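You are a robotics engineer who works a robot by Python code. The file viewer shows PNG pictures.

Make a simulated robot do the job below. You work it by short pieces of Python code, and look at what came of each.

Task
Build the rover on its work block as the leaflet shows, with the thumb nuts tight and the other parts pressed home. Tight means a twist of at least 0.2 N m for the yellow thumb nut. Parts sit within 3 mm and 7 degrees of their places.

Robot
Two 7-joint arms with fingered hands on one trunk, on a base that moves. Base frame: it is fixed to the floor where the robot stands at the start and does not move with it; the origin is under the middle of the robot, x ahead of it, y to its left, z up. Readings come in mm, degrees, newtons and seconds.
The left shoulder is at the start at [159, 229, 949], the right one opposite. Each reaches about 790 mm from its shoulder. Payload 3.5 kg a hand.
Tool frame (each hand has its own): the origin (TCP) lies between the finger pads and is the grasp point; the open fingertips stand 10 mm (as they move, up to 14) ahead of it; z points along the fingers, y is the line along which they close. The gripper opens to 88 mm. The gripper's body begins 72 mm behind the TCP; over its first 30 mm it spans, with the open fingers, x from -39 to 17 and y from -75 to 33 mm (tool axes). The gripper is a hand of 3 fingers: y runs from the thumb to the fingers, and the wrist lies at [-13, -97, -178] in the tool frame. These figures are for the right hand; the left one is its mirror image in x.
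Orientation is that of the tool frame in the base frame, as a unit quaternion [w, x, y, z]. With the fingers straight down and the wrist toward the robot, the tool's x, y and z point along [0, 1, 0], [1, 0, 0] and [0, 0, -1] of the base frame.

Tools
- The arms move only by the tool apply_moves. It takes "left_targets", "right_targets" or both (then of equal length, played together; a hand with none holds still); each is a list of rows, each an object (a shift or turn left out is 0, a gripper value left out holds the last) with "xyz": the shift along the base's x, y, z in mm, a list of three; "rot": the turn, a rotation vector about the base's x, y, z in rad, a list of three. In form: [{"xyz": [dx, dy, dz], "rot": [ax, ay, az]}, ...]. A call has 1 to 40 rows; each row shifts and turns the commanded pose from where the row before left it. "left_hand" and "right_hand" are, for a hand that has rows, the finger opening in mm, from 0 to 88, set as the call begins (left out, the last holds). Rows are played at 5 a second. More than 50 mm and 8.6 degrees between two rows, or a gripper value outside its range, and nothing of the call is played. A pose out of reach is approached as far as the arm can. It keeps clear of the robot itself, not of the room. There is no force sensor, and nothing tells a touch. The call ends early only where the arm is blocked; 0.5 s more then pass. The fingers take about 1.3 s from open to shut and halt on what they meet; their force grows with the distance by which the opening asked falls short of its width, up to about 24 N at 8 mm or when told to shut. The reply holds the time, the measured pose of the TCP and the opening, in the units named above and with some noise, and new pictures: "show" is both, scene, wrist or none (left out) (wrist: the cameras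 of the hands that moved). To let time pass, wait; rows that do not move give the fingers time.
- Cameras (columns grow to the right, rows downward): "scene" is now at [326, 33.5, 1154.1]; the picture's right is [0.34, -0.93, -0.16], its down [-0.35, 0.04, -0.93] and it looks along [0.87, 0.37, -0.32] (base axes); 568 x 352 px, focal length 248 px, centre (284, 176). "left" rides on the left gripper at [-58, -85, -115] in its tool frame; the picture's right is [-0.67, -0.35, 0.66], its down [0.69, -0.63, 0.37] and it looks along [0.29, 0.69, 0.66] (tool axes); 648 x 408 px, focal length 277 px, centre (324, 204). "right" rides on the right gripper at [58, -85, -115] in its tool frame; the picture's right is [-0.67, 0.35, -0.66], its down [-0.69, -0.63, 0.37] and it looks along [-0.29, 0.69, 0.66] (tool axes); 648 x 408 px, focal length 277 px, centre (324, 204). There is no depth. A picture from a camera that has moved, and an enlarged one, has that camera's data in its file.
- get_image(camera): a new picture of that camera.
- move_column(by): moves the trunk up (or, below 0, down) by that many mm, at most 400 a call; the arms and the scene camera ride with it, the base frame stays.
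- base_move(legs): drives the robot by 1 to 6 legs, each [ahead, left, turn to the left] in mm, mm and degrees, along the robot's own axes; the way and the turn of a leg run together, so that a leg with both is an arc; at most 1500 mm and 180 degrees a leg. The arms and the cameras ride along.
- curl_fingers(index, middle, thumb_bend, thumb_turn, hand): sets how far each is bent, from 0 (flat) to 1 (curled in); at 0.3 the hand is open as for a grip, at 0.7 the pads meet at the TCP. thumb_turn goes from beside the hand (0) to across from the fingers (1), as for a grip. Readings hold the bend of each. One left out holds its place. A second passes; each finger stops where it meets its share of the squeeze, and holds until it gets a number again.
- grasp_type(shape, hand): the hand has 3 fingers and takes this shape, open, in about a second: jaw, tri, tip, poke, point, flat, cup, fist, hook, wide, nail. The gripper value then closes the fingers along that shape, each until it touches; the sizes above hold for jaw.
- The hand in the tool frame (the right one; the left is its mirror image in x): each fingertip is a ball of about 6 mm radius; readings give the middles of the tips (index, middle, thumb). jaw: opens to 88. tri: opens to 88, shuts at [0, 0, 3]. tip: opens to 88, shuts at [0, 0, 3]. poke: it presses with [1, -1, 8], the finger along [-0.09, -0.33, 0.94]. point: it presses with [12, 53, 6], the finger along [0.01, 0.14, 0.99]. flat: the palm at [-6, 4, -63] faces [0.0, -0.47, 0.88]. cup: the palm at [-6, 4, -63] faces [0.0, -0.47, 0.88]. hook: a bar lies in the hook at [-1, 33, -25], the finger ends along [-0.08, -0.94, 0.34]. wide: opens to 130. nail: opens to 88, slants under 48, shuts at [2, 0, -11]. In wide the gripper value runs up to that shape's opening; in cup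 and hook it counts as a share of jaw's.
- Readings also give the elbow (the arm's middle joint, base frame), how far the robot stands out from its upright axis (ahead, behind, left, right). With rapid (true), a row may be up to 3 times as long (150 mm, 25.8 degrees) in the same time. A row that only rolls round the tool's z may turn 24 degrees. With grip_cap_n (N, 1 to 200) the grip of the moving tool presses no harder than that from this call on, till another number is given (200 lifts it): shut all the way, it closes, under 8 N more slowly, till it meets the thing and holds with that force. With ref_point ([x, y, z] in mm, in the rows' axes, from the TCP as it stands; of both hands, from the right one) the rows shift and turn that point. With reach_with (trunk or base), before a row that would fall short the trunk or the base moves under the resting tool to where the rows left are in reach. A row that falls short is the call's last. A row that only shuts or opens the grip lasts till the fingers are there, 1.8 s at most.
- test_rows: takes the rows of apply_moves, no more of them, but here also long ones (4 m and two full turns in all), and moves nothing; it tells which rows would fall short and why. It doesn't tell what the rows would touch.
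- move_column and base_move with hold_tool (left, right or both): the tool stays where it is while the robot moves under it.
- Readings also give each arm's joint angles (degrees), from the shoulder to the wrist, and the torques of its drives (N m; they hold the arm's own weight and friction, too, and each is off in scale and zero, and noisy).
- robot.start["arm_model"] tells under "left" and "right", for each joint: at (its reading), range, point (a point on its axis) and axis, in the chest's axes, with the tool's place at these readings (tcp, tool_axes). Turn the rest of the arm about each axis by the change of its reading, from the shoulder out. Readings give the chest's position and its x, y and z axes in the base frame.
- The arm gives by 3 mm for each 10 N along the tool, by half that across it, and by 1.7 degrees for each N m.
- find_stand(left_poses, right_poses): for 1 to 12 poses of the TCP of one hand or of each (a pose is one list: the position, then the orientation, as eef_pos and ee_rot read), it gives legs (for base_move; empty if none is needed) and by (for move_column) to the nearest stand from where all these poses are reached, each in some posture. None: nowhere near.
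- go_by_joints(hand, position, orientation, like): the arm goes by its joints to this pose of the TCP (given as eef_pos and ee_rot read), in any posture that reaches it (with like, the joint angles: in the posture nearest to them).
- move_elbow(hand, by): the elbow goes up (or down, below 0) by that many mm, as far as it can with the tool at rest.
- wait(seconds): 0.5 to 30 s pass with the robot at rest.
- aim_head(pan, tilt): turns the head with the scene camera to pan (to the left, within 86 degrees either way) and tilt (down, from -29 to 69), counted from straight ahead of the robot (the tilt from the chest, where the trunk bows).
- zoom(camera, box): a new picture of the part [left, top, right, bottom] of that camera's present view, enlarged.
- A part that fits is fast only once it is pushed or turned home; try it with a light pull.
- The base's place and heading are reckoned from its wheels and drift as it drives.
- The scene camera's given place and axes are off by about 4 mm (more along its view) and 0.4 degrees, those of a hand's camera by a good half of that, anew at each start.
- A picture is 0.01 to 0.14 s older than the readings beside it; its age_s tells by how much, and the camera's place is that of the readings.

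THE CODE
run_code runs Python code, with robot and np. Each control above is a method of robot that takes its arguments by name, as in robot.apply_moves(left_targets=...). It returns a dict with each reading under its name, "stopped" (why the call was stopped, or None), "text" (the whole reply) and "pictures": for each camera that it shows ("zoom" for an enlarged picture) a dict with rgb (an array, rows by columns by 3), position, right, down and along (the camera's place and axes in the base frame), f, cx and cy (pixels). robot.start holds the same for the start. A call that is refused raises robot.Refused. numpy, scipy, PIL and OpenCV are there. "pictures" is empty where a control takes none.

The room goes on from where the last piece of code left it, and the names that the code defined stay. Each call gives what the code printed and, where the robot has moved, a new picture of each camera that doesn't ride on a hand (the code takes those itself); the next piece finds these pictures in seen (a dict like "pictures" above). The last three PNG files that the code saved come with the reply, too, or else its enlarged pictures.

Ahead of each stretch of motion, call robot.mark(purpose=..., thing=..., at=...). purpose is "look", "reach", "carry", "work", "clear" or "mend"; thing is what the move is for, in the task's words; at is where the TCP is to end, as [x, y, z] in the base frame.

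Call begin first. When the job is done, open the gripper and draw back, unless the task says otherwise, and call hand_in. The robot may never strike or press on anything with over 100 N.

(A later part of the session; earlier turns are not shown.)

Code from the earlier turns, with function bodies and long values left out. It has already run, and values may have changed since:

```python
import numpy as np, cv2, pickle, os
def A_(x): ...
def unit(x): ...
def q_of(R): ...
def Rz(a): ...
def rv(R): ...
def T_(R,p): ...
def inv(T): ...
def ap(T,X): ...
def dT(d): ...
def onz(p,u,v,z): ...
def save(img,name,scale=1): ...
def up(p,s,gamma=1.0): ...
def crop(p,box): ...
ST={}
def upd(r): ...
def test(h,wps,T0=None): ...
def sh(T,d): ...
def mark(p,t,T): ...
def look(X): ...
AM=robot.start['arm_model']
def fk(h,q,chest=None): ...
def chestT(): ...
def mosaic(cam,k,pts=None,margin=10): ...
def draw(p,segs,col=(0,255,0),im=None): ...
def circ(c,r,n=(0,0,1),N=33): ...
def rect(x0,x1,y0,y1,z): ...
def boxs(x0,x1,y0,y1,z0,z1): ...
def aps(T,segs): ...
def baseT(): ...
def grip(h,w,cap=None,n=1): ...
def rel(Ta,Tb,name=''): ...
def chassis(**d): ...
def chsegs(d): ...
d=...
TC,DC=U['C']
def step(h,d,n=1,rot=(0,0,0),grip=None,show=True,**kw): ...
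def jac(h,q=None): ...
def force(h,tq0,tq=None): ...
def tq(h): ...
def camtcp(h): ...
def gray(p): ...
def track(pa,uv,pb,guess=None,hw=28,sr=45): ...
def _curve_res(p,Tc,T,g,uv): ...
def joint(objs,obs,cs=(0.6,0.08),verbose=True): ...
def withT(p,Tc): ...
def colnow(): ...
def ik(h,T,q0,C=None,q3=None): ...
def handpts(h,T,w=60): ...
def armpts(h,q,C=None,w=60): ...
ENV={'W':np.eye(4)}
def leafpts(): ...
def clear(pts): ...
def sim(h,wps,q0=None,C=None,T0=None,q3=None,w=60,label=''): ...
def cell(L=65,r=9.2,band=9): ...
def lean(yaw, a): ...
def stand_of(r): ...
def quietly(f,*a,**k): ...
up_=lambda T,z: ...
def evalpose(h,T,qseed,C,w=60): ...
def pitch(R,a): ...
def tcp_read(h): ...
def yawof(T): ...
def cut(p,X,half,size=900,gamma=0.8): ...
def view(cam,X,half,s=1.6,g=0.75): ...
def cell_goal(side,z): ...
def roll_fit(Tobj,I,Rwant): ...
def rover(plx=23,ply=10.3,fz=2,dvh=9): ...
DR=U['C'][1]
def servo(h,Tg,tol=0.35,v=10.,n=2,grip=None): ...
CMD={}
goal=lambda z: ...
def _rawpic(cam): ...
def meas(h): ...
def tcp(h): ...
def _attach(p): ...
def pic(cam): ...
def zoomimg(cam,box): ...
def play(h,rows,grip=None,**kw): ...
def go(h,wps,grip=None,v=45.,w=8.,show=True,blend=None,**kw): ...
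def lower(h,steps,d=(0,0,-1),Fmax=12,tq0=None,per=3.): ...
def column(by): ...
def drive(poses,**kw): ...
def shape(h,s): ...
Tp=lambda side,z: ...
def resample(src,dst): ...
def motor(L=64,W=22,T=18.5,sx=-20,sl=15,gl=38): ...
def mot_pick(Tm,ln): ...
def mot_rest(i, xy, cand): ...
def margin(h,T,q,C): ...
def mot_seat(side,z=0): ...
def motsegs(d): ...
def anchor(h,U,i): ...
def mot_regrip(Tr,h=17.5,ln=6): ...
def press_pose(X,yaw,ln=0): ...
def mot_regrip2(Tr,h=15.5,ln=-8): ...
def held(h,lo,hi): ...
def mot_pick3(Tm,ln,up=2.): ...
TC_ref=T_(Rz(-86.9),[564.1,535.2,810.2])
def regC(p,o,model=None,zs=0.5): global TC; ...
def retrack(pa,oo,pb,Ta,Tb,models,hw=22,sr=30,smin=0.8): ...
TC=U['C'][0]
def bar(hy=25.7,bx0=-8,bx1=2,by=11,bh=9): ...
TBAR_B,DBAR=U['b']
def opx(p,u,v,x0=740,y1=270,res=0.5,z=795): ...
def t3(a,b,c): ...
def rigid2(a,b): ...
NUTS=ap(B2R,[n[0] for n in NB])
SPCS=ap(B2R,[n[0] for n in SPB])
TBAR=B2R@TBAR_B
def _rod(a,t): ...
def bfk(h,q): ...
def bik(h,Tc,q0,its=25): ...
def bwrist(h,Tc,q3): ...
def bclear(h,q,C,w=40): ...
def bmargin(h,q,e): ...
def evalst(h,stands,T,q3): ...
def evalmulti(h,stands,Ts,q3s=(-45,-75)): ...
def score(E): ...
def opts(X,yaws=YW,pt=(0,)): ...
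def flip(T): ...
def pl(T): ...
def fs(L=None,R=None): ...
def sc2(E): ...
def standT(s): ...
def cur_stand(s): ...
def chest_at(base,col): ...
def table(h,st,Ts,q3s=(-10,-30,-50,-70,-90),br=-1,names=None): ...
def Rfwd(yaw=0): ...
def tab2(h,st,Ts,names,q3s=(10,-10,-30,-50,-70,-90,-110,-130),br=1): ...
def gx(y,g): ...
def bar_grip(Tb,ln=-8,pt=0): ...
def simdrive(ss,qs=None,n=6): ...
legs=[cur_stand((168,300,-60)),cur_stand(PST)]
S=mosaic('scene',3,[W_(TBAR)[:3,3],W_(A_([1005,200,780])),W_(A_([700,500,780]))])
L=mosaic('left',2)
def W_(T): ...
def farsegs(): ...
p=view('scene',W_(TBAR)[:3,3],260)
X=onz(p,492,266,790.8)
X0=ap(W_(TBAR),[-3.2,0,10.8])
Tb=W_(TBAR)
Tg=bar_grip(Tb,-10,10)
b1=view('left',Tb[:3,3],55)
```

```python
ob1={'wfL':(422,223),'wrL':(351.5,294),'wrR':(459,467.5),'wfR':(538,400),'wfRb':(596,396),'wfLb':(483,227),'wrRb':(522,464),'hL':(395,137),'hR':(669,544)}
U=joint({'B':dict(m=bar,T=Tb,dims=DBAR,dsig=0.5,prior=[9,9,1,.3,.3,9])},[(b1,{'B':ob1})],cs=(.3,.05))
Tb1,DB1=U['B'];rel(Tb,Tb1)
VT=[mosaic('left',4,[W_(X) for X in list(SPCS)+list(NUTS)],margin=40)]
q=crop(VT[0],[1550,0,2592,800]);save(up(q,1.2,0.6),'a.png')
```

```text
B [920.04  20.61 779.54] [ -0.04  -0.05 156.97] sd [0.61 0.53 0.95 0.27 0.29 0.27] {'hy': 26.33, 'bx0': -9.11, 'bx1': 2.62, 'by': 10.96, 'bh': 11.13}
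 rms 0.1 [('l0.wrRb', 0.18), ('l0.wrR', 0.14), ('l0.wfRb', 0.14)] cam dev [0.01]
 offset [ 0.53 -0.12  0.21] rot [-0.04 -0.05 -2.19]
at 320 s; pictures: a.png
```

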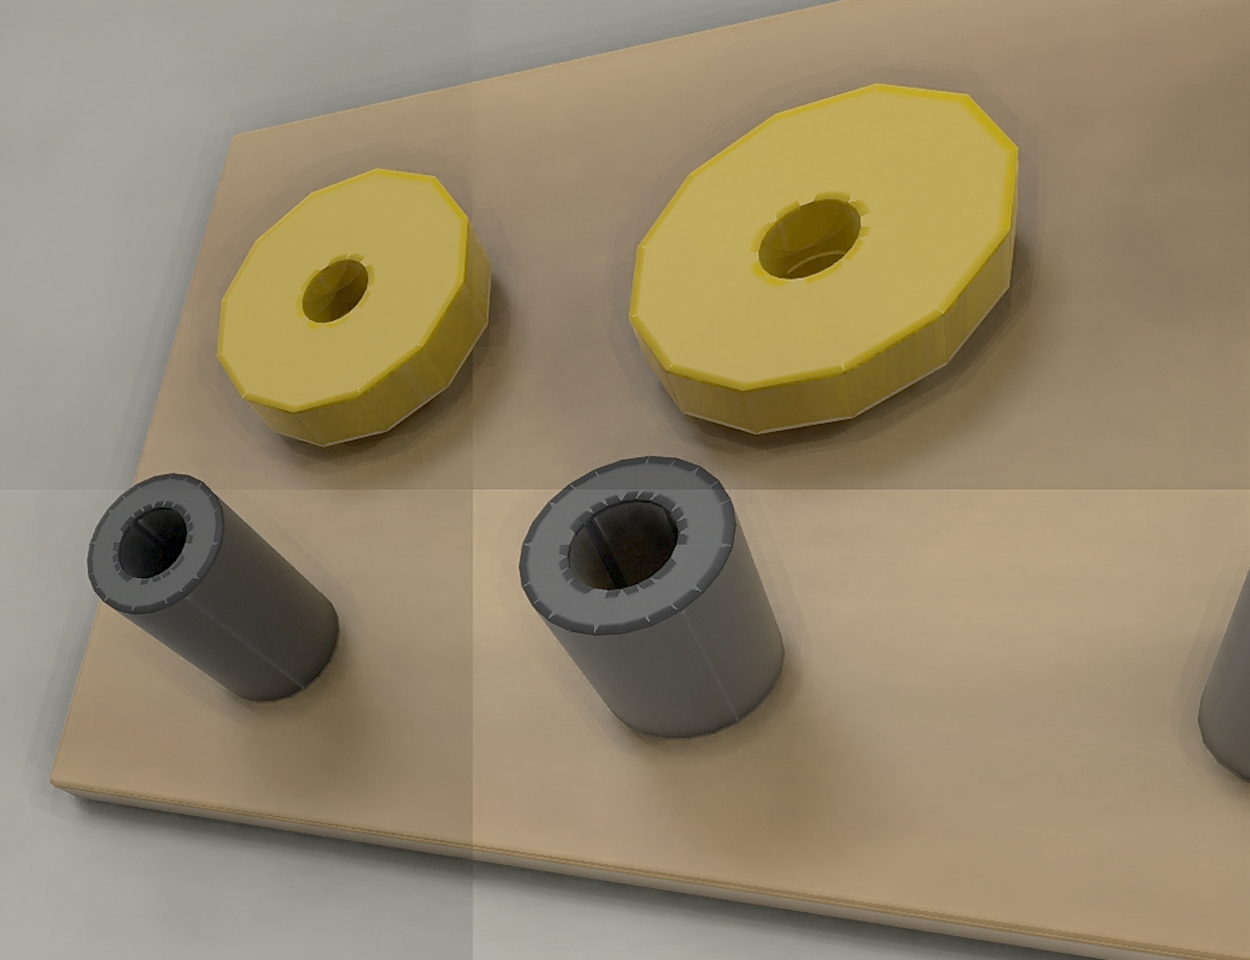

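```python
WF=T_(Rz(yawof(Tb1)),[Tb1[0,3],Tb1[1,3],TBAR[2,3]])@inv(TBAR);print(WF.round(3));DBAR=DB1
Tg=bar_grip(Tb1,-10,0);q=sim('left',[up_(Tg,12),Tg]);t=test('left',[up_(Tg,12),Tg])
if 'every row' in t['text']:
    go('left',[(up_(Tg,12),15),(Tg,6)],w=4)
    b2=view('left',Tb1[:3,3],55)
    M=bar(**DBAR);save(draw(b2,aps(Tb1,boxs(DBAR['bx0'],DBAR['bx1'],-DBAR['by'],DBAR['by'],0,DBAR['bh'])+[circ(M['hL'],2.4),circ(M['hR'],2.4)])),'a.png')
    print([ap(inv(Tb1)@tcp('left'),t_).round(1) for t_ in ST['left_fingertips']])
```

```text
[[ 1.    0.01  0.    2.91]
 [-0.01  1.    0.   11.91]
 [ 0.    0.    1.    0.  ]
 [ 0.    0.    0.    1.  ]]
 q [ -8.  74. -33.  37. -29.  60.  42.] err 0 margin 35(j4) leaf/wall/table [64. 98. 50.] elbow [ 722.  197. 1144.]
 q [ -5.  71. -33.  32. -33.  63.  41.] err 0 margin 30(j4) leaf/wall/table [50. 98. 38.] elbow [ 716.  188. 1129.]
every row is in reach
left fingertips at the last pose, as now bent (base frame): [[911.0, -4.0, 788.0], [921.0, 21.0, 831.0], [930.0, 41.0, 788.0]]
left at [921.9  18.9 789.9] e [-1.5 -0.9  1.6] [ 0.1 -0.1 -0.4] w 36.5 q [ -6.  72. -31.  34. -33.  62.  41.] elb [ 718.  191. 1135.] t 321.6
[array([-3. , 24.6,  7.2]), array([-2.8, -1.4, 50.4]), array([ -3.6, -24. ,   8.4])]
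at 322 s; pictures: scene, a.png
```

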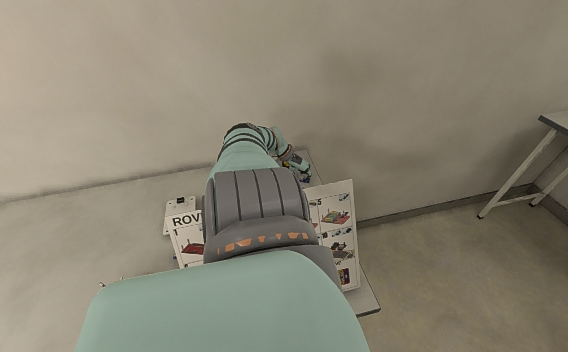

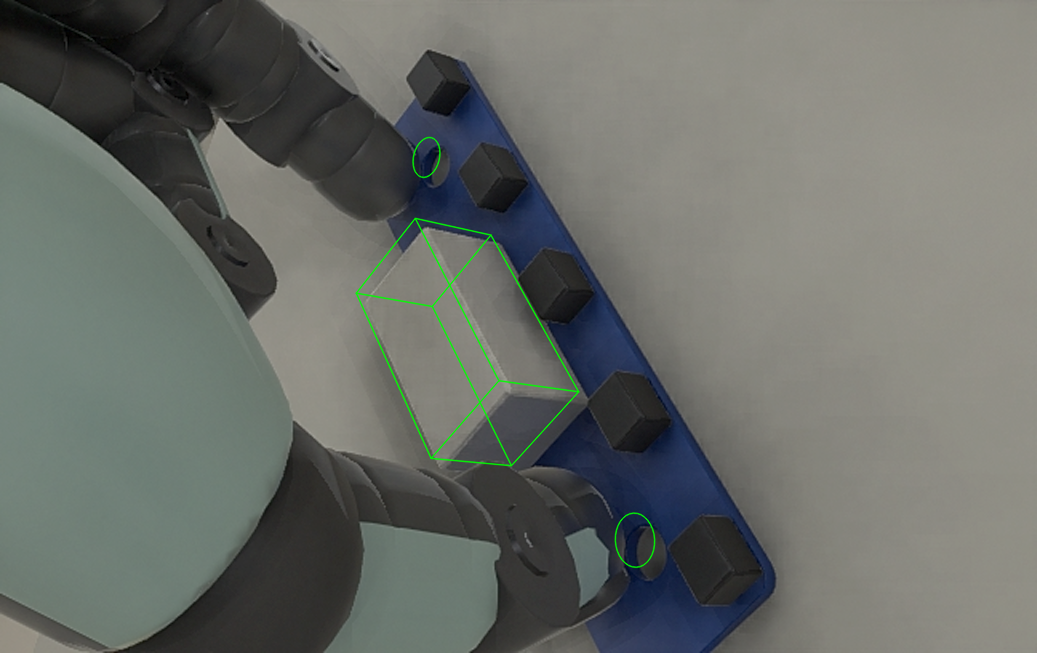

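```python
ob2={'wfL':(424,227),'wrL':(366,303),'wrR':(441,467),'wfR':(508,391),'wfRb':(587,401),'wfLb':(499,242),'hR':(645,552)}
U=joint({'B':dict(m=bar(**DBAR),T=Tb1,prior=[9,9,3,.3,.3,1])},[(b2,{'B':ob2})],cs=(.1,.05));Tb2=U['B'][0];rel(Tb1,Tb2)
print([ap(inv(Tb2)@tcp('left'),t_).round(1) for t_ in ST['left_fingertips']]);save(b2,'a.png')
```

```text
B [920.53  21.51 778.73] [ -0.03  -0.12 156.86] sd [0.42 0.43 0.55 0.27 0.29 0.34] 
 rms 0.11 [('l0.wrL', 0.16), ('l0.wfLb', 0.14), ('l0.hR', 0.13)] cam dev [0.]
 offset [-0.1  -1.01 -0.81] rot [ 0.01 -0.07 -0.12]
[array([-2.9, 25.6,  8. ]), array([-2.6, -0.4, 51.2]), array([ -3.4, -23. ,   9.2])]
at 322 s; pictures: a.png
```

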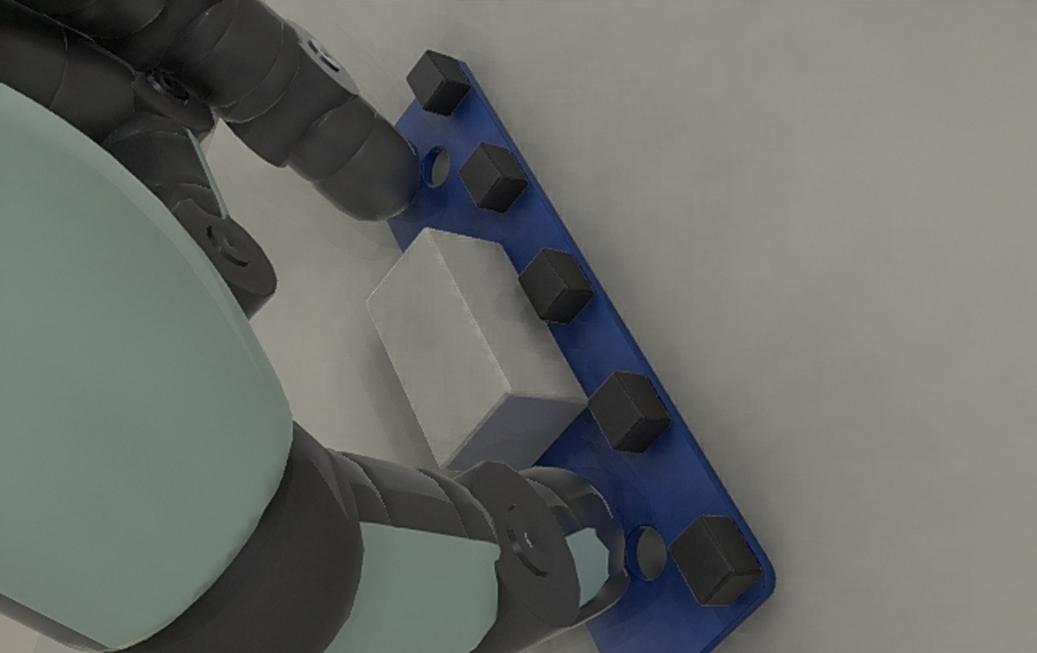

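```python
d=Tb2[:3,:3]@A_([0,-1.1,-1.3]);step('left',d,1,grip=0,grip_cap_n=12);print(ST['left_fingertips']);held('left',17,24)
Tb_now=Tb2.copy();Tlift=up_(tcp('left'),45);mark('carry','sensor bar',TC@T_(np.eye(3),[DC['px'],0,10]))
IB0=inv(tcp('left'))@Tb2
go('left',[(up_(tcp('left'),10),8),Tlift],v=20);held('left',17,24)
b3=view('left',ap(tcp('left')@IB0,[0,0,0]),55);M=bar(**DBAR)
def barsegs(): M=bar(**DBAR);return boxs(DBAR['bx0'],DBAR['bx1'],-DBAR['by'],DBAR['by'],0,DBAR['bh'])+[circ(M['hL'],2.4),circ(M['hR'],2.4)]
save(draw(b3,aps(tcp('left')@IB0,barsegs())),'a.png');save(up(b3,1,0.7),'b.png')
```

```text
left pos [921.   19.2 792.4] w 27.4 tq [-0.08 12.73  0.67 -1.77 -0.12 -0.68 -0.13] 
[[-0.3, 20.6, 4.2], [7.4, -2.2, -39.3], [-0.1, -22.6, 3.7]]
Traceback (most recent call last):
  File "code152", line 1, in <module>
    d=Tb2[:3,:3]@A_([0,-1.1,-1.3]);step('left',d,1,grip=0,grip_cap_n=12);print(ST['left_fingertips']);held('left',17,24)
                                                                                                      ~~~~^^^^^^^^^^^^^^
  File "code105", line 12, in held
    if not lo<w<hi: raise RuntimeError('grip lost? width %.1f'%w)
                    ^^^^^^^^^^^^^^^^^^^^^^^^^^^^^^^^^^^^^^^^^^^^^
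RuntimeError: grip lost? width 27.4
at 322 s; pictures: scene
```

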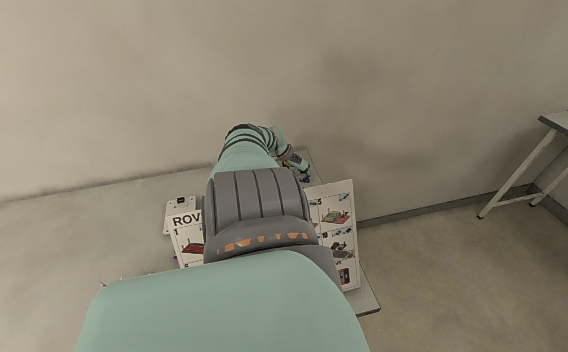

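```python
grip('left',0,12);held('left',17,24)
Tlift=up_(tcp('left'),45);mark('carry','sensor bar',TC@T_(np.eye(3),[DC['px'],0,10]))
IB0=inv(tcp('left'))@Tb2
go('left',[(up_(tcp('left'),10),8),Tlift],v=20);held('left',17,24)
b3=view('left',ap(tcp('left')@IB0,[0,0,0]),55);M=bar(**DBAR)
def barsegs(): M=bar(**DBAR);return boxs(DBAR['bx0'],DBAR['bx1'],-DBAR['by'],DBAR['by'],0,DBAR['bh'])+[circ(M['hL'],2.4),circ(M['hR'],2.4)]
save(draw(b3,aps(tcp('left')@IB0,barsegs())),'a.png');save(up(b3,1,0.7),'b.png')
```

```text
width 26.4 tips [[-0.3, 20.6, 4.2], [6.9, -3.0, -41.7], [-0.6, -21.2, 3.0]] pos [922.8, 18.3, 791.2] None
Traceback (most recent call last):
  File "code153", line 1, in <module>
    grip('left',0,12);held('left',17,24)
                      ~~~~^^^^^^^^^^^^^^
  File "code105", line 12, in held
    if not lo<w<hi: raise RuntimeError('grip lost? width %.1f'%w)
                    ^^^^^^^^^^^^^^^^^^^^^^^^^^^^^^^^^^^^^^^^^^^^^
RuntimeError: grip lost? width 26.4
at 323 s; pictures: scene
```

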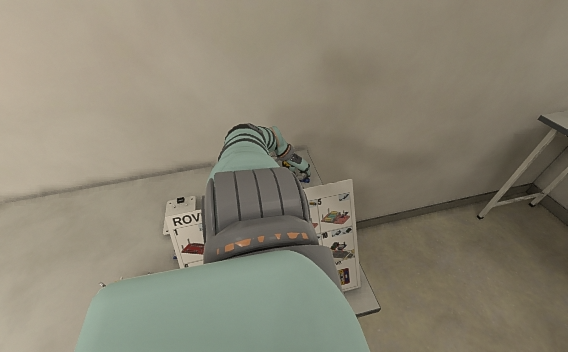

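```python
def barsegs(): M=bar(**DBAR);return boxs(DBAR['bx0'],DBAR['bx1'],-DBAR['by'],DBAR['by'],0,DBAR['bh'])+[circ(M['hL'],2.4),circ(M['hR'],2.4)]
b3=view('left',Tb2[:3,3],45,g=0.6);save(draw(b3,aps(Tb2,barsegs())),'a.png')
s3=view('scene',Tb2[:3,3],45,g=0.6);save(s3,'b.png');print(ST['left_bend'],ST['left_joint torques'])
```

```text
[0.56, 0.95, 0.59, 1.0] [0.39, 11.1, 0.23, -1.62, -0.25, -0.3, -0.17]
at 323 s; pictures: a.png, b.png
```

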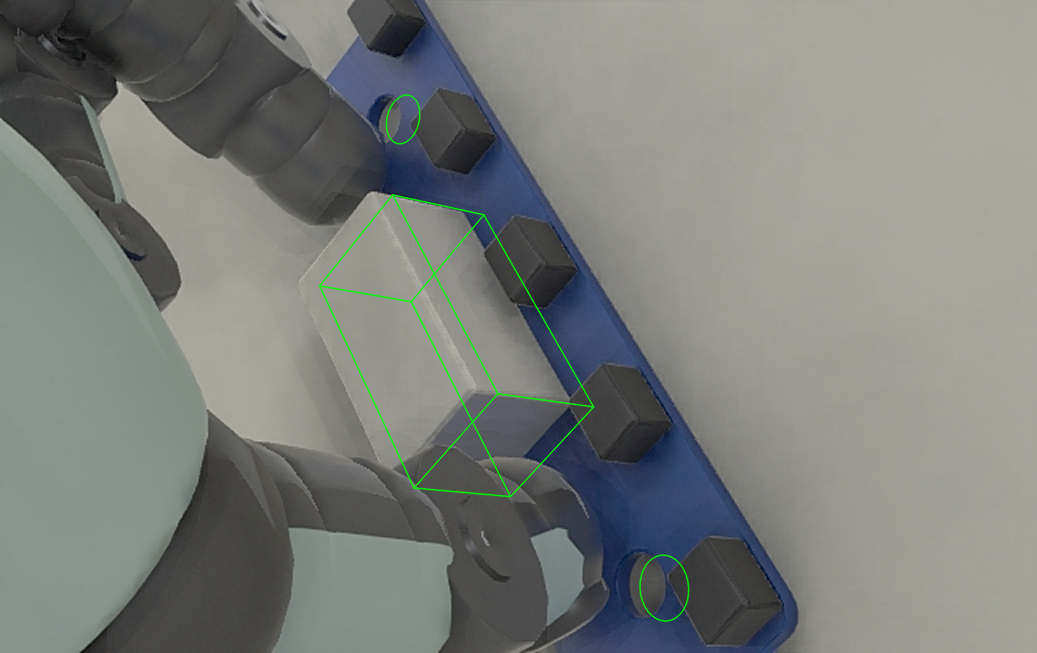

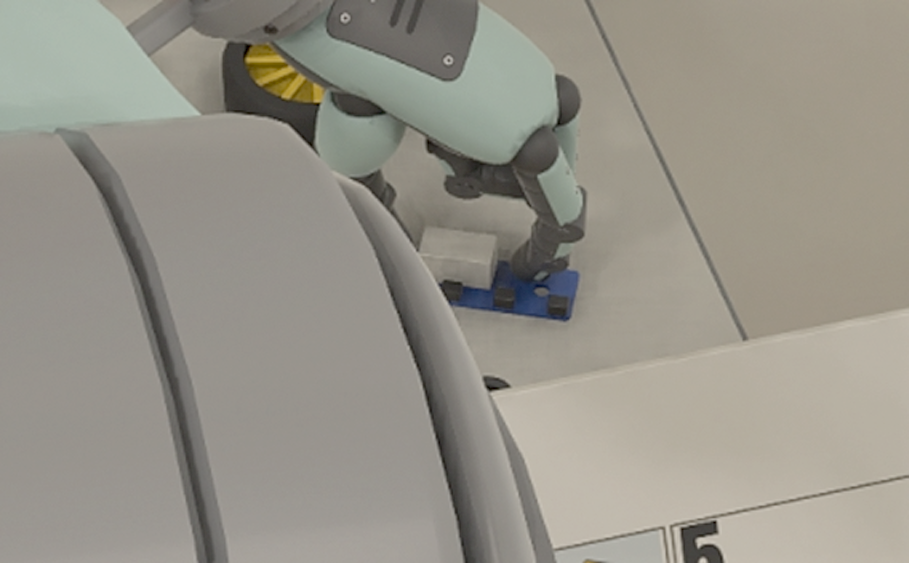

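```python
step('left',[0,0,1.6],1);grip('left',0,12)
b3=view('left',Tb2[:3,3],45,g=0.6);save(draw(b3,aps(Tb2,barsegs())),'a.png')
s3=view('scene',Tb2[:3,3],45,g=0.6);save(s3,'b.png');print(ST['left_bend'],ST['left_joint torques'])
```

```text
left pos [922.5  18.1 790.9] w 21.9 tq [ 0.72 13.9   0.97 -2.4   0.03  0.   -0.09] 
width 19.4 tips [[-0.4, 14.8, 2.9], [6.9, -2.5, -48.4], [0.5, -15.0, 1.9]] pos [920.1, 19.6, 791.5] None
[0.62, 1.0, 0.62, 1.0] [0.91, 13.85, 0.93, -2.16, 0.04, -0.04, -0.07]
at 324 s; pictures: scene, a.png, b.png
```

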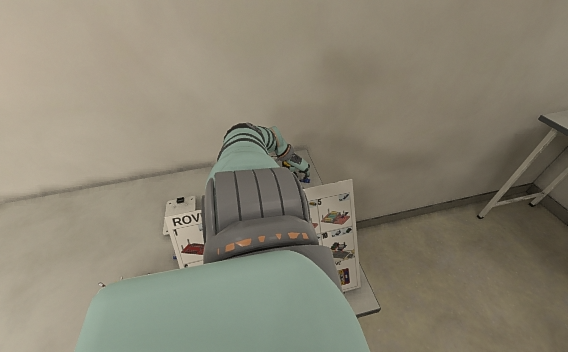

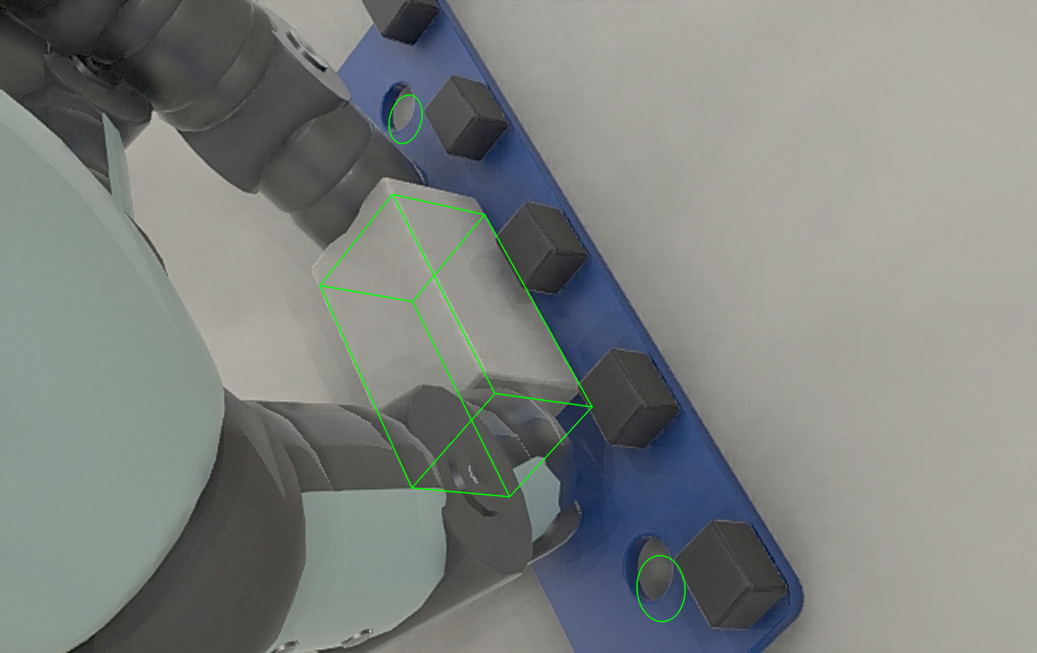

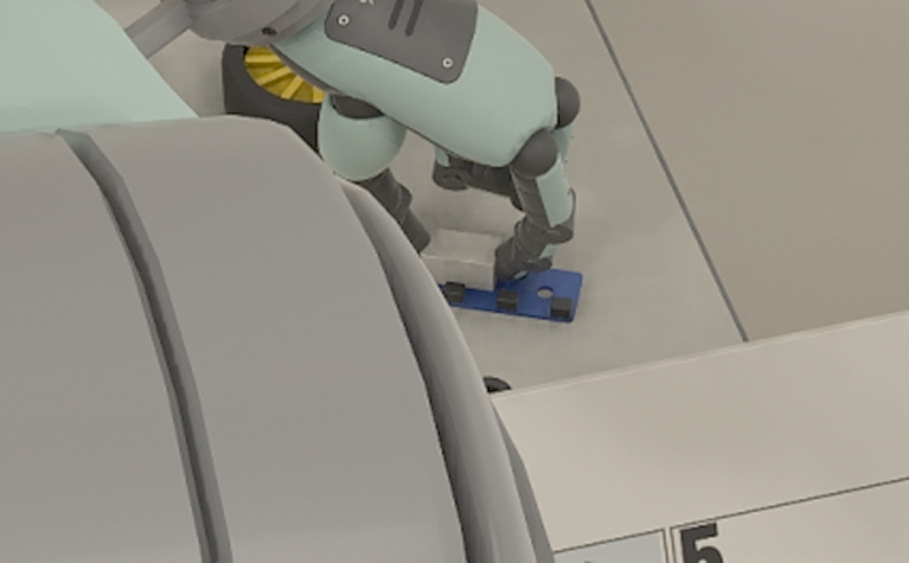

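```python
held('left',17,23);mark('carry','sensor bar',TC@T_(np.eye(3),[DC['px'],0,10]))
Tl=sh(tcp('left'),[-60,0,130])
go('left',[(up_(tcp('left'),12),8),(up_(tcp('left'),60),30),Tl],v=40);held('left',17,23)
b4=view('left',tcp('left')[:3,3],45,g=0.6);save(b4,'a.png');IB0=inv(Tg)@Tb1
TBq=TC_ref@T_(np.eye(3),[DC['px'],0,5])
for hd in (-45,-30,-15,0): tab2('left',(190,180,hd,280),[TBq@inv(IB0)],['bar'])
```

```text
left at [862.5  20.  920.9] e [0.5 0.3 1.8] [-0.1  0.1 -0.3] w 20.2 q [-64.  87.  20.  82. -28.  41.  63.] elb [ 721.  273. 1278.] t 326.5
[190 180 -45 280] (10, -10, -30, -50, -70, -90, -110, -130)
bar       L 32 m  8(1)  66|L 32 m  8(1)  76|L 32 m 10(4)  83|L 32 m  9(4)  86|L 32 m  8(4)  89|L 32 m  8(4)  91|L 32 m  8(4)  93|L 32 m  9(4)  95
[190 180 -30 280] (10, -10, -30, -50, -70, -90, -110, -130)
bar       L 32 m -2(7)  76|L 32 m 11(5)  80|L 32 m 11(4)  83|L 32 m 11(4)  84|L 32 m 10(4)  85|L 32 m 10(4)  86|L 32 m 10(4)  87|L 32 m 11(4)  89
[190 180 -15 280] (10, -10, -30, -50, -70, -90, -110, -130)
bar       L 32 m 13(7)  82|L 32 m  6(7)  85|L 32 m  7(5)  86|L 32 m  6(5)  85|L 32 m  5(5)  84|L 32 m  5(5)  84|L 32 m  5(5)  83|L 32 m  5(5)  83
[190 180   0 280] (10, -10, -30, -50, -70, -90, -110, -130)
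bar       L 32 m  8(2)  80|L 32 m  3(7)  86|L 32 m  7(5)  88|L 32 m  2(5)  86|L 32 m  0(5)  83|L 32 m -3(5)  80|L 32 m -4(5)  78|L 32 m -6(5)  74
at 326 s; pictures: scene, a.png
```

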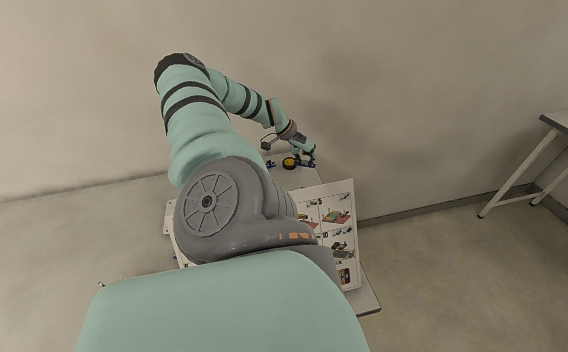

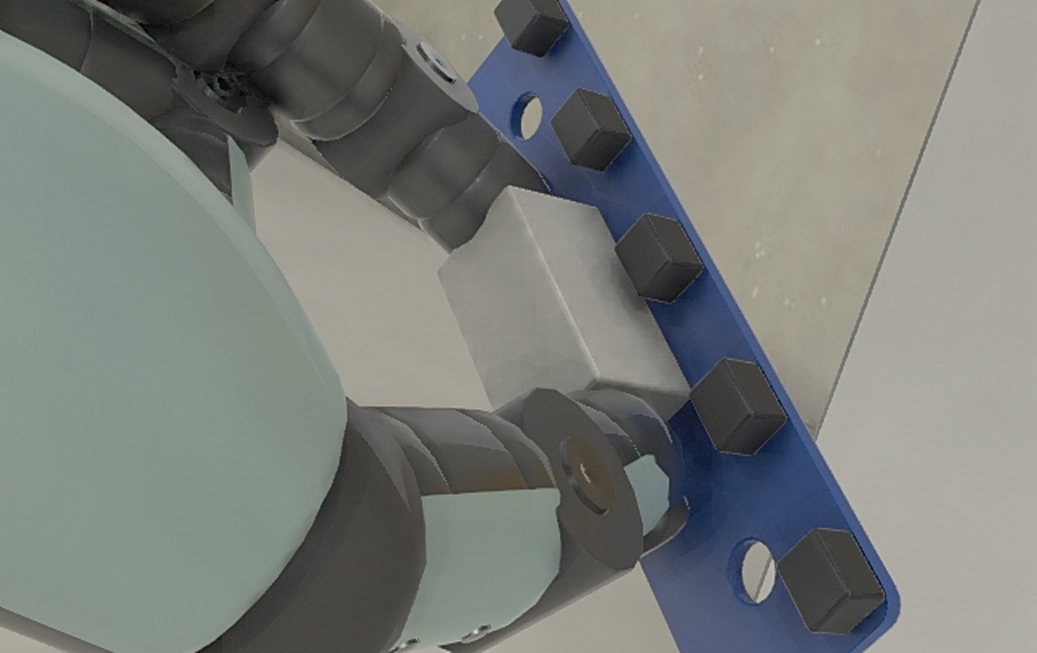

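```python
src='''
def swivel(h,q,C=None):
    F,P=fk(h,q,C);a=unit(P[5]-P[1]);u=unit(A_([0,0,1.])-a*a[2]);s=np.cross(u,a)*(1 if h=='left' else -1);e=P[3]-P[1]
    return np.degrees(np.arctan2(e@u,e@s))
def ik7(h,T,q0,C,sw,its=60):
    q=A_(q0).copy()
    def f(q):
        F,P=fk(h,q,C);return np.r_[T[:3,3]-F[:3,3],200*rv(T[:3,:3]@F[:3,:3].T),2*((sw-swivel(h,q,C)+180)%360-180)]
    for it in range(its):
        e=f(q)
        if np.linalg.norm(e)<0.3: break
        J=np.stack([(e-f(q+0.05*np.eye(7)[i]))/0.05 for i in range(7)],1);dq=np.linalg.solve(J.T@J+0.05*np.eye(7),J.T@e);q+=dq*min(1,15/np.abs(dq).max())
    return q,np.linalg.norm(e)
def as_if(s,T):
    """ref-frame pose T as it would lie from stand s, put in the present frame"""
    return baseT()@inv(standT(s))@T
'''
open('lib16.py','a').write(src);exec(src)
print('swivel now',swivel('left',A_(ST['left_joint angles'])))
Tq=TBq@inv(IB0)
for s in ((190,180,-45),(150,200,-35),(110,260,-25),(100,320,-10),(70,400,0)):
    print(s);Ts=[as_if(s,sh(Tq,[0,80,110])),as_if(s,up_(Tq,30)),as_if(s,Tq)];test('left',Ts)
    tab2('left',s+(280,),[Tq],['bar'],q3s=(10,-20,-50,-80))
```

```text
swivel now 39.967010656282426
(190, 180, -45)
left hand would fall short: row 1, 2, 3 (row 1: joint 5, 7 at its end (1 is at the shoulder); short by 13.0 mm and 4.0 degrees; another posture of the arm reaches the last pose; with reach_with the robot looks for a place from which the rows are in reach)
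left fingertips at the last pose, as now bent (base frame): [[663.0, 120.0, 823.0], [649.0, 130.0, 874.0], [641.0, 139.0, 824.0]]
[190 180 -45 280] (10, -20, -50, -80)
bar       L 32 m  8(1)  66|L 32 m 10(4)  80|L 32 m  9(4)  86|L 32 m  8(4)  90
(150, 200, -35)
left hand would fall short: row 1, 2, 3 (row 1: joint 5, 7 at its end (1 is at the shoulder); short by 31.0 mm and 12.0 degrees; another posture of the arm reaches the last pose; with reach_with the robot looks for a place from which the rows are in reach)
left fingertips at the last pose, as now bent (base frame): [[652.0, -5.0, 823.0], [640.0, 7.0, 874.0], [633.0, 18.0, 824.0]]
[150 200 -35 280] (10, -20, -50, -80)
bar       L 32 m  5(7)  80|L 32 m  8(5)  82|L 32 m  8(5)  83|L 32 m  9(5)  83
(110, 260, -25)
left hand would fall short: row 1, 2, 3 (row 1: joint 5, 7 at its end (1 is at the shoulder); short by 78.0 mm and 17.0 degrees; another posture of the arm reaches the last pose; with reach_with the robot looks for a place from which the rows are in reach)
left fingertips at the last pose, as now bent (base frame): [[575.0, -145.0, 823.0], [566.0, -131.0, 874.0], [562.0, -120.0, 824.0]]
[110 260 -25 280] (10, -20, -50, -80)
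bar       L 32 m  5(7)  88|L 32 m 13(5)  96|L 32 m  2(5)  93|L 32 m -2(5)  89
(100, 320, -10)
left hand would fall short: row 1, 2, 3 (row 1: joint 5, 7 at its end (1 is at the shoulder); short by 178.0 mm and 16.0 degrees; another posture of the arm reaches the last pose; with reach_with the robot looks for a place from which the rows are in reach)
left fingertips at the last pose, as now bent (base frame): [[419.0, -256.0, 823.0], [414.0, -240.0, 874.0], [412.0, -228.0, 824.0]]
[100 320 -10 280] (10, -20, -50, -80)
bar       L 32 m  0(2)  76|L 32 m -3(7)  97|L 32 m 10(5) 101|L 32 m -5(5)  94
(70, 400, 0)
left hand would fall short: row 1, 2, 3 (row 1: joint 5, 7 at its end (1 is at the shoulder); short by 302.0 mm and 14.0 degrees; another posture of the arm reaches the last pose; with reach_with the robot looks for a place from which the rows are in reach)
left fingertips at the last pose, as now bent (base frame): [[259.0, -322.0, 823.0], [257.0, -305.0, 874.0], [257.0, -293.0, 824.0]]
[ 70 400   0 280] (10, -20, -50, -80)
bar       L 32 m-10(2)  67|L 32 m -3(7)  87|L 32 m 14(5)  96|L 32 m-11(5)  90
at 326 s; pictures: scene
```

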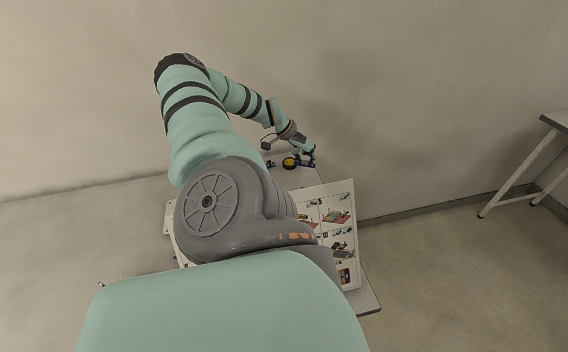

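```python
src='''
def solve(h,T,C,sw,br,seed=None):
    rg=A_(AM[h]['range']);best=None
    seeds=[seed] if seed is not None else []
    seeds+=[[a,b,c,90,d,50*br,e] for a,b,c in ((40,50,-50),(-10,90,-40)) for d,e in ((0,0),(90,-40),(-60,80))]
    for s in seeds:
        q,e=ik7(h,T,s,C,sw);q[4:]=(q[4:]+180)%360-180
        if q[5]*br<0: q[4]=(q[4]+360)%360-180;q[5]*=-1;q[6]=(q[6]+360)%360-180;q,e=ik7(h,T,q,C,sw)
        m=np.minimum(q-rg[:,0],rg[:,1]-q).min()
        if e<1 and (best is None or m>best[0]+1): best=(m,q)
        if best and best[0]>8: break
    return best
def show(h,T,C,sws=(-20,10,40,70),br=-1,label=''):
    rg=A_(AM[h]['range'])
    for sw in sws:
        b=solve(h,T,C,sw,br)
        if b is None: print(label,sw,'--');continue
        q=b[1];pts,P=armpts(h,q,C,30);print(label,'sw',sw,q.round(0),'m %d(j%d)'%(b[0],np.minimum(q-rg[:,0],rg[:,1]-q).argmin()+1),A_(clear(pts)).round(0),'elb',P[3].round(0))
def jpath(h,q0,q1,C=None,n=12):
    C=chestT() if C is None else C;o=[]
    for t in np.linspace(0,1,n+1):
        q=A_(q0)+(A_(q1)-A_(q0))*t;F,P=fk(h,q,C);o.append(np.r_[clear(armpts(h,q,C,30)[0]),F[:3,3],np.degrees(np.arccos(-F[2,2]))])
    o=A_(o);print('jpath leaf/wall/table',o[:,:3].min(0).round(0),'tcp',o[::3,3:6].round(0).tolist(),'max tilt',o[:,6].max().round(0),'min z',o[:,5].min().round(0));return o
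def byj(h,T,q):
    r=upd(robot.go_by_joints(hand=h,position=[float(x) for x in T[:3,3]],orientation=q_of(T[:3,:3]),like=[float(x) for x in q]));CMD.pop(h,None)
    M=tcp(h);print(h,'at',M[:3,3].round(1),'e',(M[:3,3]-T[:3,3]).round(1),np.degrees(rv(M[:3,:3]@T[:3,:3].T)).round(1),'w',r[h+'_gripper_width'],'q',A_(r[h+'_joint angles']).round(0),'sw',round(swivel(h,A_(r[h+'_joint angles']))),'t',r['t'],r['stopped'] or '');return r
def chest_for(s): return standT(s)@inv(baseT())@chestT()
'''
open('lib16.py','a').write(src);exec(src)
ENV['W']=WF.copy()
for s in ((150,200,-35),(120,240,-25),(100,300,-15)):
    print(s);C=chest_for(cur_stand(s));show('left',W_(sh(Tq,[0,25,70])),C,label='hover');show('left',W_(Tq),C,sws=(10,),label='seat')
```

```text
(150, 200, -35)
hover sw -20 [-42.  41.  14. 140.  36. -90.  77.] m 3(j4) [ 70. 449. 143.] elb [ 274.  655. 1081.]
hover sw 10 [-47.  68.   5. 140.  34. -85. 105.] m 4(j4) [ 70. 449. 143.] elb [ 361.  693. 1182.]
hover sw 40 [-45.  96. -10. 140.  29. -79. 133.] m 4(j4) [ 70. 449. 143.] elb [ 459.  662. 1273.]
hover sw 70 [-76. 125.  10. 138.  24. -76. 164.] m -9(j1) [ 70. 449. 143.] elb [ 541.  567. 1332.]
seat sw 10 [-31.  68. -19. 130.  24. -85. 113.] m 13(j4) [ 33. 451.  73.] elb [ 396.  671. 1138.]
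(120, 240, -25)
hover sw -20 [ -11.   58.  -12.  133.   45. -103.   95.] m 11(j4) [ 70. 449. 143.] elb [ 333.  702. 1077.]
hover sw 10 [  6.  82. -40. 134.  46. -93. 118.] m 10(j4) [ 70. 449. 143.] elb [ 411.  712. 1184.]
hover sw 40 [  71.   89. -118.  134.   40.  -82.  141.] m 9(j4) [ 70. 449. 143.] elb [ 487.  655. 1280.]
hover sw 70 [ 103.   67. -161.  133.   33.  -73.  168.] m -13(j3) [ 70. 449. 143.] elb [ 541.  547. 1339.]
seat sw 10 [ 19.  73. -61. 123.  37. -91. 124.] m 20(j4) [ 33. 451.  73.] elb [ 438.  679. 1142.]
(100, 300, -15)
hover sw -20 [  25.   55.  -44.  121.   52. -110.  107.] m 22(j4) [ 70. 449. 143.] elb [ 375.  723. 1080.]
hover sw 10 [ 55.  67. -82. 122.  56. -97. 126.] m 21(j4) [ 70. 449. 143.] elb [ 442.  716. 1190.]
hover sw 40 [  90.   61. -125.  122.   54.  -79.  144.] m 21(j3) [ 70. 449. 143.] elb [ 488.  647. 1288.]
hover sw 70 [ 109.   41. -152.  121.   48.  -62.  164.] m -5(j3) [ 70. 449. 143.] elb [ 500.  537. 1348.]
seat sw 10 [ 54.  57. -89. 111.  48. -92. 129.] m 33(j4) [ 33. 451.  73.] elb [ 454.  678. 1148.]
at 326 s; pictures: none, as the robot has not moved
```

```python
QB=(115,250,-22);C=simdrive([cur_stand((150,215,-55)),cur_stand(QB)]);q0=A_(ST['left_joint angles'])
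Th=W_(sh(Tq,[0,25,90]));print(Th[:3,3])
for br in (-1,1):
    for sw in (0,25):
        m,q1=solve('left',Th,C,sw,br);print(br,sw,round(m),q1.round(0));jpath('left',q0,q1,C)
```

```text
left leaf/wall/table [125. 156. 171.] tcp path [[862.0, 23.0], [866.0, 235.0], [812.0, 439.0], [709.0, 637.0], [555.0, 798.0]] z 924.0
right leaf/wall/table [292. 604. 540.] tcp path [[24.0, -241.0], [134.0, -251.0], [242.0, -231.0], [353.0, -167.0], [442.0, -74.0]] z 1293.0
gaps [238, 243, 248, 253, 260, 266, 274, 278, 282, 287, 293, 300, 307]
[577.92 479.25 915.6 ]
-1 0 11 [  11.   77.  -36.  133.   53. -100.  113.]
jpath leaf/wall/table [ 70. 376. 128.] tcp [[555.0, 798.0, 924.0], [626.0, 717.0, 902.0], [651.0, 631.0, 889.0], [628.0, 544.0, 889.0], [578.0, 479.0, 916.0]] max tilt 17.0 min z 887.0
-1 25 9 [ 53.  88. -89. 135.  49. -88. 130.]
jpath leaf/wall/table [ 62. 383. 108.] tcp [[555.0, 798.0, 924.0], [621.0, 670.0, 878.0], [642.0, 556.0, 865.0], [619.0, 487.0, 876.0], [578.0, 479.0, 916.0]] max tilt 11.0 min z 865.0
1 0 -7 [  11.   77.  -36.  133.  171.  100. -129.]
jpath leaf/wall/table [ 55. 326. 163.] tcp [[555.0, 798.0, 924.0], [628.0, 612.0, 1008.0], [695.0, 580.0, 1097.0], [709.0, 574.0, 1026.0], [578.0, 479.0, 916.0]] max tilt 78.0 min z 916.0
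1 25 -14 [  53.   88.  -88.  135.  178.   88. -102.]
jpath leaf/wall/table [ 45. 327. 163.] tcp [[555.0, 798.0, 924.0], [627.0, 580.0, 979.0], [695.0, 499.0, 1048.0], [708.0, 478.0, 996.0], [578.0, 479.0, 916.0]] max tilt 68.0 min z 916.0
at 326 s; pictures: none, as the robot has not moved
```

```python
r=drive([cur_stand((150,215,-55)),cur_stand(QB)]);held('left',17,23)
look(W_(TC_ref)[:3,3])
c1=view('scene',W_(TC_ref)[:3,3],140);save(draw(c1,aps(W_(TC_ref),chsegs(DC))),'a.png');save(c1,'b.png')
```

```text
t 330.5 base [120.9, 258.6, -21.1] chest [110.8, 266.0, 1243.3] trunk [-318.0, 136.0] stopped None []
took 4.0 stands out [486.0, 258.0, 737.0, 535.0]
at 332 s; pictures: scene, a.png, b.png
```

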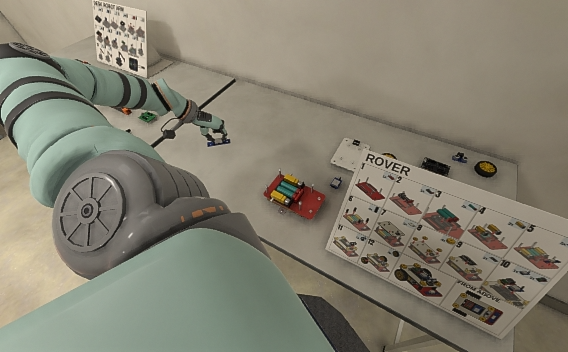

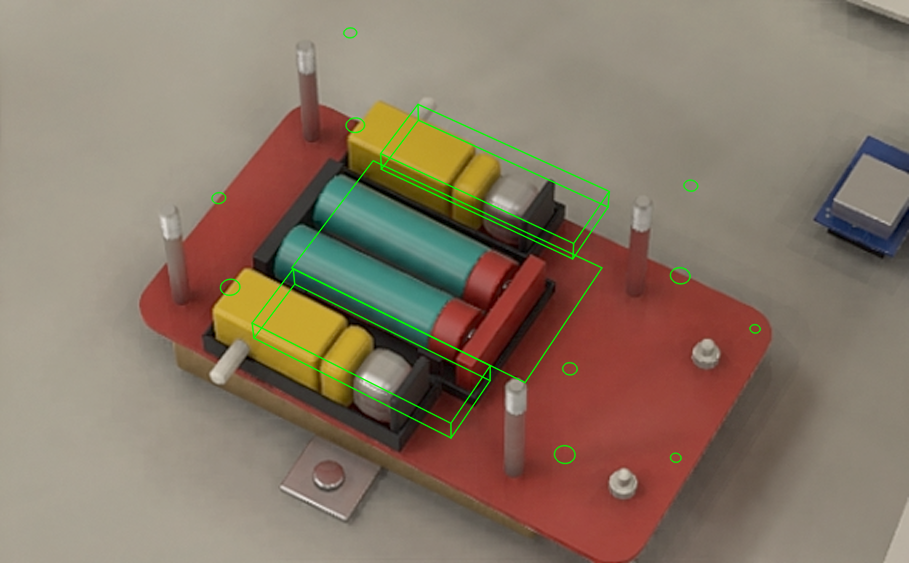

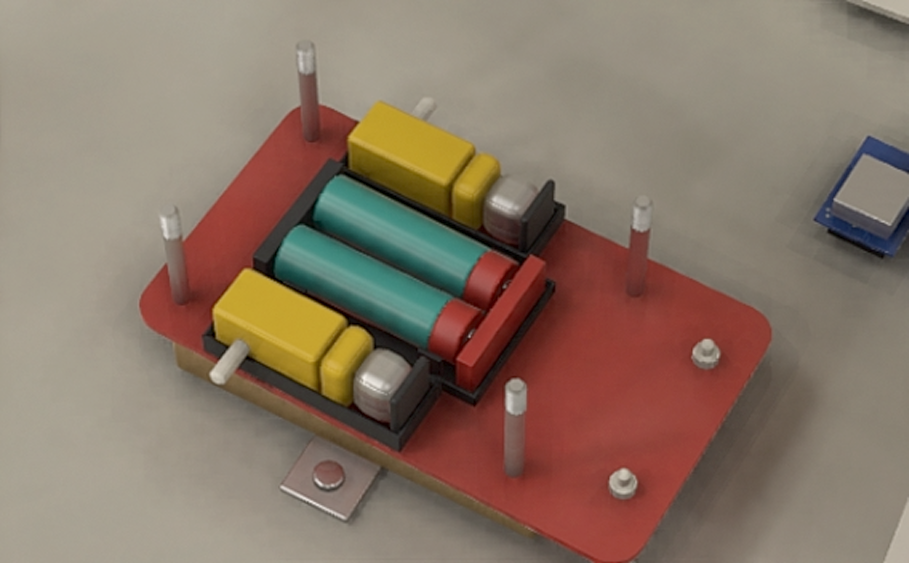

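```python
print({k:np.round(v,1).tolist() for k,v in rover(**DR).items() if np.ndim(v)==1})
oc1={'srL':(305,45.5),'srR':(169,210),'sfL':(642,201.5),'sfR':(515,384),'pL':(707,342),'pR':(624,472)}
TC=W_(TC_ref);regC(c1,oc1)
Tq=TC@T_(np.eye(3),[DC['px'],0,5])@inv(IB0)
Th=sh(Tq,[0,25,105]);m,q1=solve('left',Th,chestT(),0,-1);print(m,q1.round(0));o=jpath('left',A_(ST['left_joint angles']),q1);print(o[:,3:].round(0))
save(draw(c1,aps(TC,chsegs(DC))),'a.png')
```

```text
{'sfL': [58.7, 36.9, 46.2], 'srL': [-58.7, 36.9, 46.2], 'bfL': [58.7, 36.9, 0.0], 'brL': [-58.7, 36.9, 0.0], 'pL': [88.8, 25.8, 7.8], 'hfL': [38.2, 24.0, 5.2], 'hrL': [-44.0, 24.0, 5.2], 'mfoL': [27.3, 48.9, 8.2], 'mroL': [-42.2, 48.9, 8.2], 'mfiL': [27.3, 25.8, 8.2], 'mriL': [-42.2, 25.8, 8.2], 'mfobL': [27.3, 48.9, 0.0], 'mrobL': [-42.2, 48.9, 0.0], 'sfR': [58.7, -36.9, 46.2], 'srR': [-58.7, -36.9, 46.2], 'bfR': [58.7, -36.9, 0.0], 'brR': [-58.7, -36.9, 0.0], 'pR': [88.8, -25.8, 7.8], 'hfR': [38.2, -24.0, 5.2], 'hrR': [-44.0, -24.0, 5.2], 'mfoR': [27.3, -48.9, 8.2], 'mroR': [-42.2, -48.9, 8.2], 'mfiR': [27.3, -25.8, 8.2], 'mriR': [-42.2, -25.8, 8.2], 'mfobR': [27.3, -48.9, 0.0], 'mrobR': [-42.2, -48.9, 0.0], 'hfbR': [38.2, -24.0, 0.0], 'hfbL': [38.2, 24.0, 0.0], 'HrtoL': [35.8, 21.6, 16.4], 'HrtiL': [30.6, 21.6, 16.4], 'HrboL': [35.8, 21.6, 0.0], 'HrtoR': [35.8, -21.6, 16.4], 'HrtiR': [30.6, -21.6, 16.4], 'HrboR': [35.8, -21.6, 0.0], 'HbtoL': [-41.7, 21.6, 16.4], 'HbtiL': [-36.5, 21.6, 16.4], 'HbboL': [-41.7, 21.6, 0.0], 'HbtoR': [-41.7, -21.6, 16.4], 'HbtiR': [-36.5, -21.6, 16.4], 'HbboR': [-41.7, -21.6, 0.0], 'plusL': [23.5, 10.8, 2.2], 'plusR': [23.5, -10.8, 2.2]}
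C [561.81 550.57 809.51] [  0.01  -0.02 -87.97] sd [0.79 0.88 0.49 0.1  0.1  0.19] 
 rms 0.35 [('s0.pL', 0.53), ('s0.sfL', 0.41), ('s0.sfR', 0.34)] cam dev [0.03]
7.620309433471448 [   7.   78.  -31.  136.   54. -100.  111.]
jpath leaf/wall/table [ 75. 374. 140.] tcp [[542.0, 805.0, 923.0], [617.0, 722.0, 907.0], [642.0, 636.0, 900.0], [619.0, 552.0, 903.0], [566.0, 489.0, 930.0]] max tilt 17.0 min z 899.0
[[542. 805. 923.  10.]
 [572. 778. 915.  13.]
 [597. 750. 910.  15.]
 [617. 722. 907.  17.]
 [631. 694. 904.  17.]
 [640. 666. 902.  17.]
 [642. 636. 900.  15.]
 [640. 607. 899.  13.]
 [631. 579. 900.  10.]
 [619. 552. 903.   8.]
 [602. 527. 908.   6.]
 [584. 506. 917.   7.]
 [566. 489. 930.  10.]]
at 332 s; pictures: a.png
```

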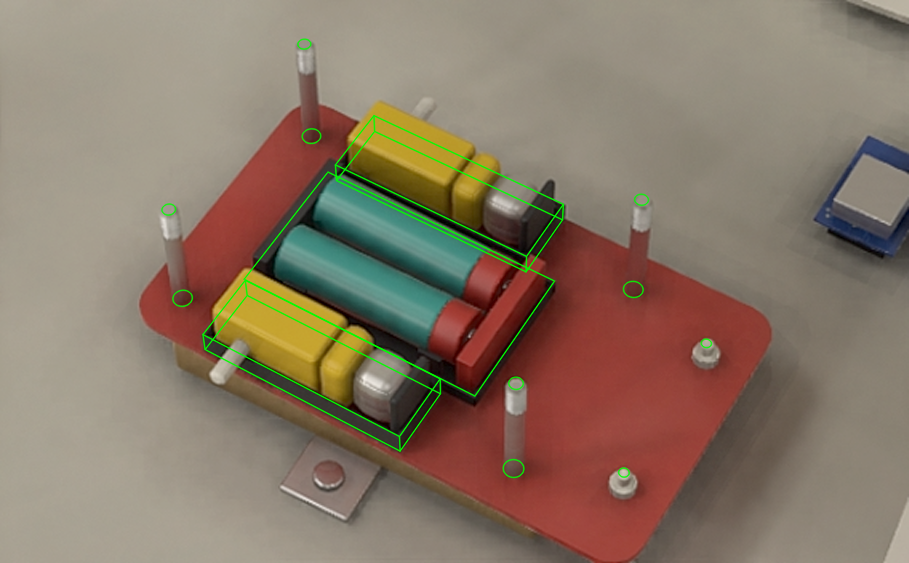

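```python
mark('carry','sensor bar',Tq)
byj('left',Th,q1);held('left',17,23)
T2=sh(Tq,[0,0,20]);q=sim('left',[sh(Tq,[0,0,60]),T2]);t=test('left',[sh(Tq,[0,0,60]),T2])
b5=view('left',tcp('left')[:3,3],45,g=0.6);save(draw(b5,aps(tcp('left')@IB0,barsegs())),'a.png')
```

```text
left at [566.8 488.1 930.8] e [ 1.1 -1.2  0.9] [ 0.1 -0.   0.1] w 17.2 q [   6.   78.  -30.  137.   54. -100.  111.] sw 0 t 335.0 
 q [   4.   61.  -30.  130.   45. -105.  104.] err 0 margin 14(j4) leaf/wall/table [ 48. 436. 133.] elbow [ 355.  705. 1085.]
 q [  0.  55. -30. 124.  36. -99.  98.] err 0 margin 20(j4) leaf/wall/table [ 42. 436.  93.] elbow [ 334.  693. 1056.]
every row is in reach
left fingertips at the last pose, as now bent (base frame): [[579.0, 466.0, 841.0], [564.0, 464.0, 894.0], [550.0, 466.0, 842.0]]
at 335 s; pictures: scene, a.png
```

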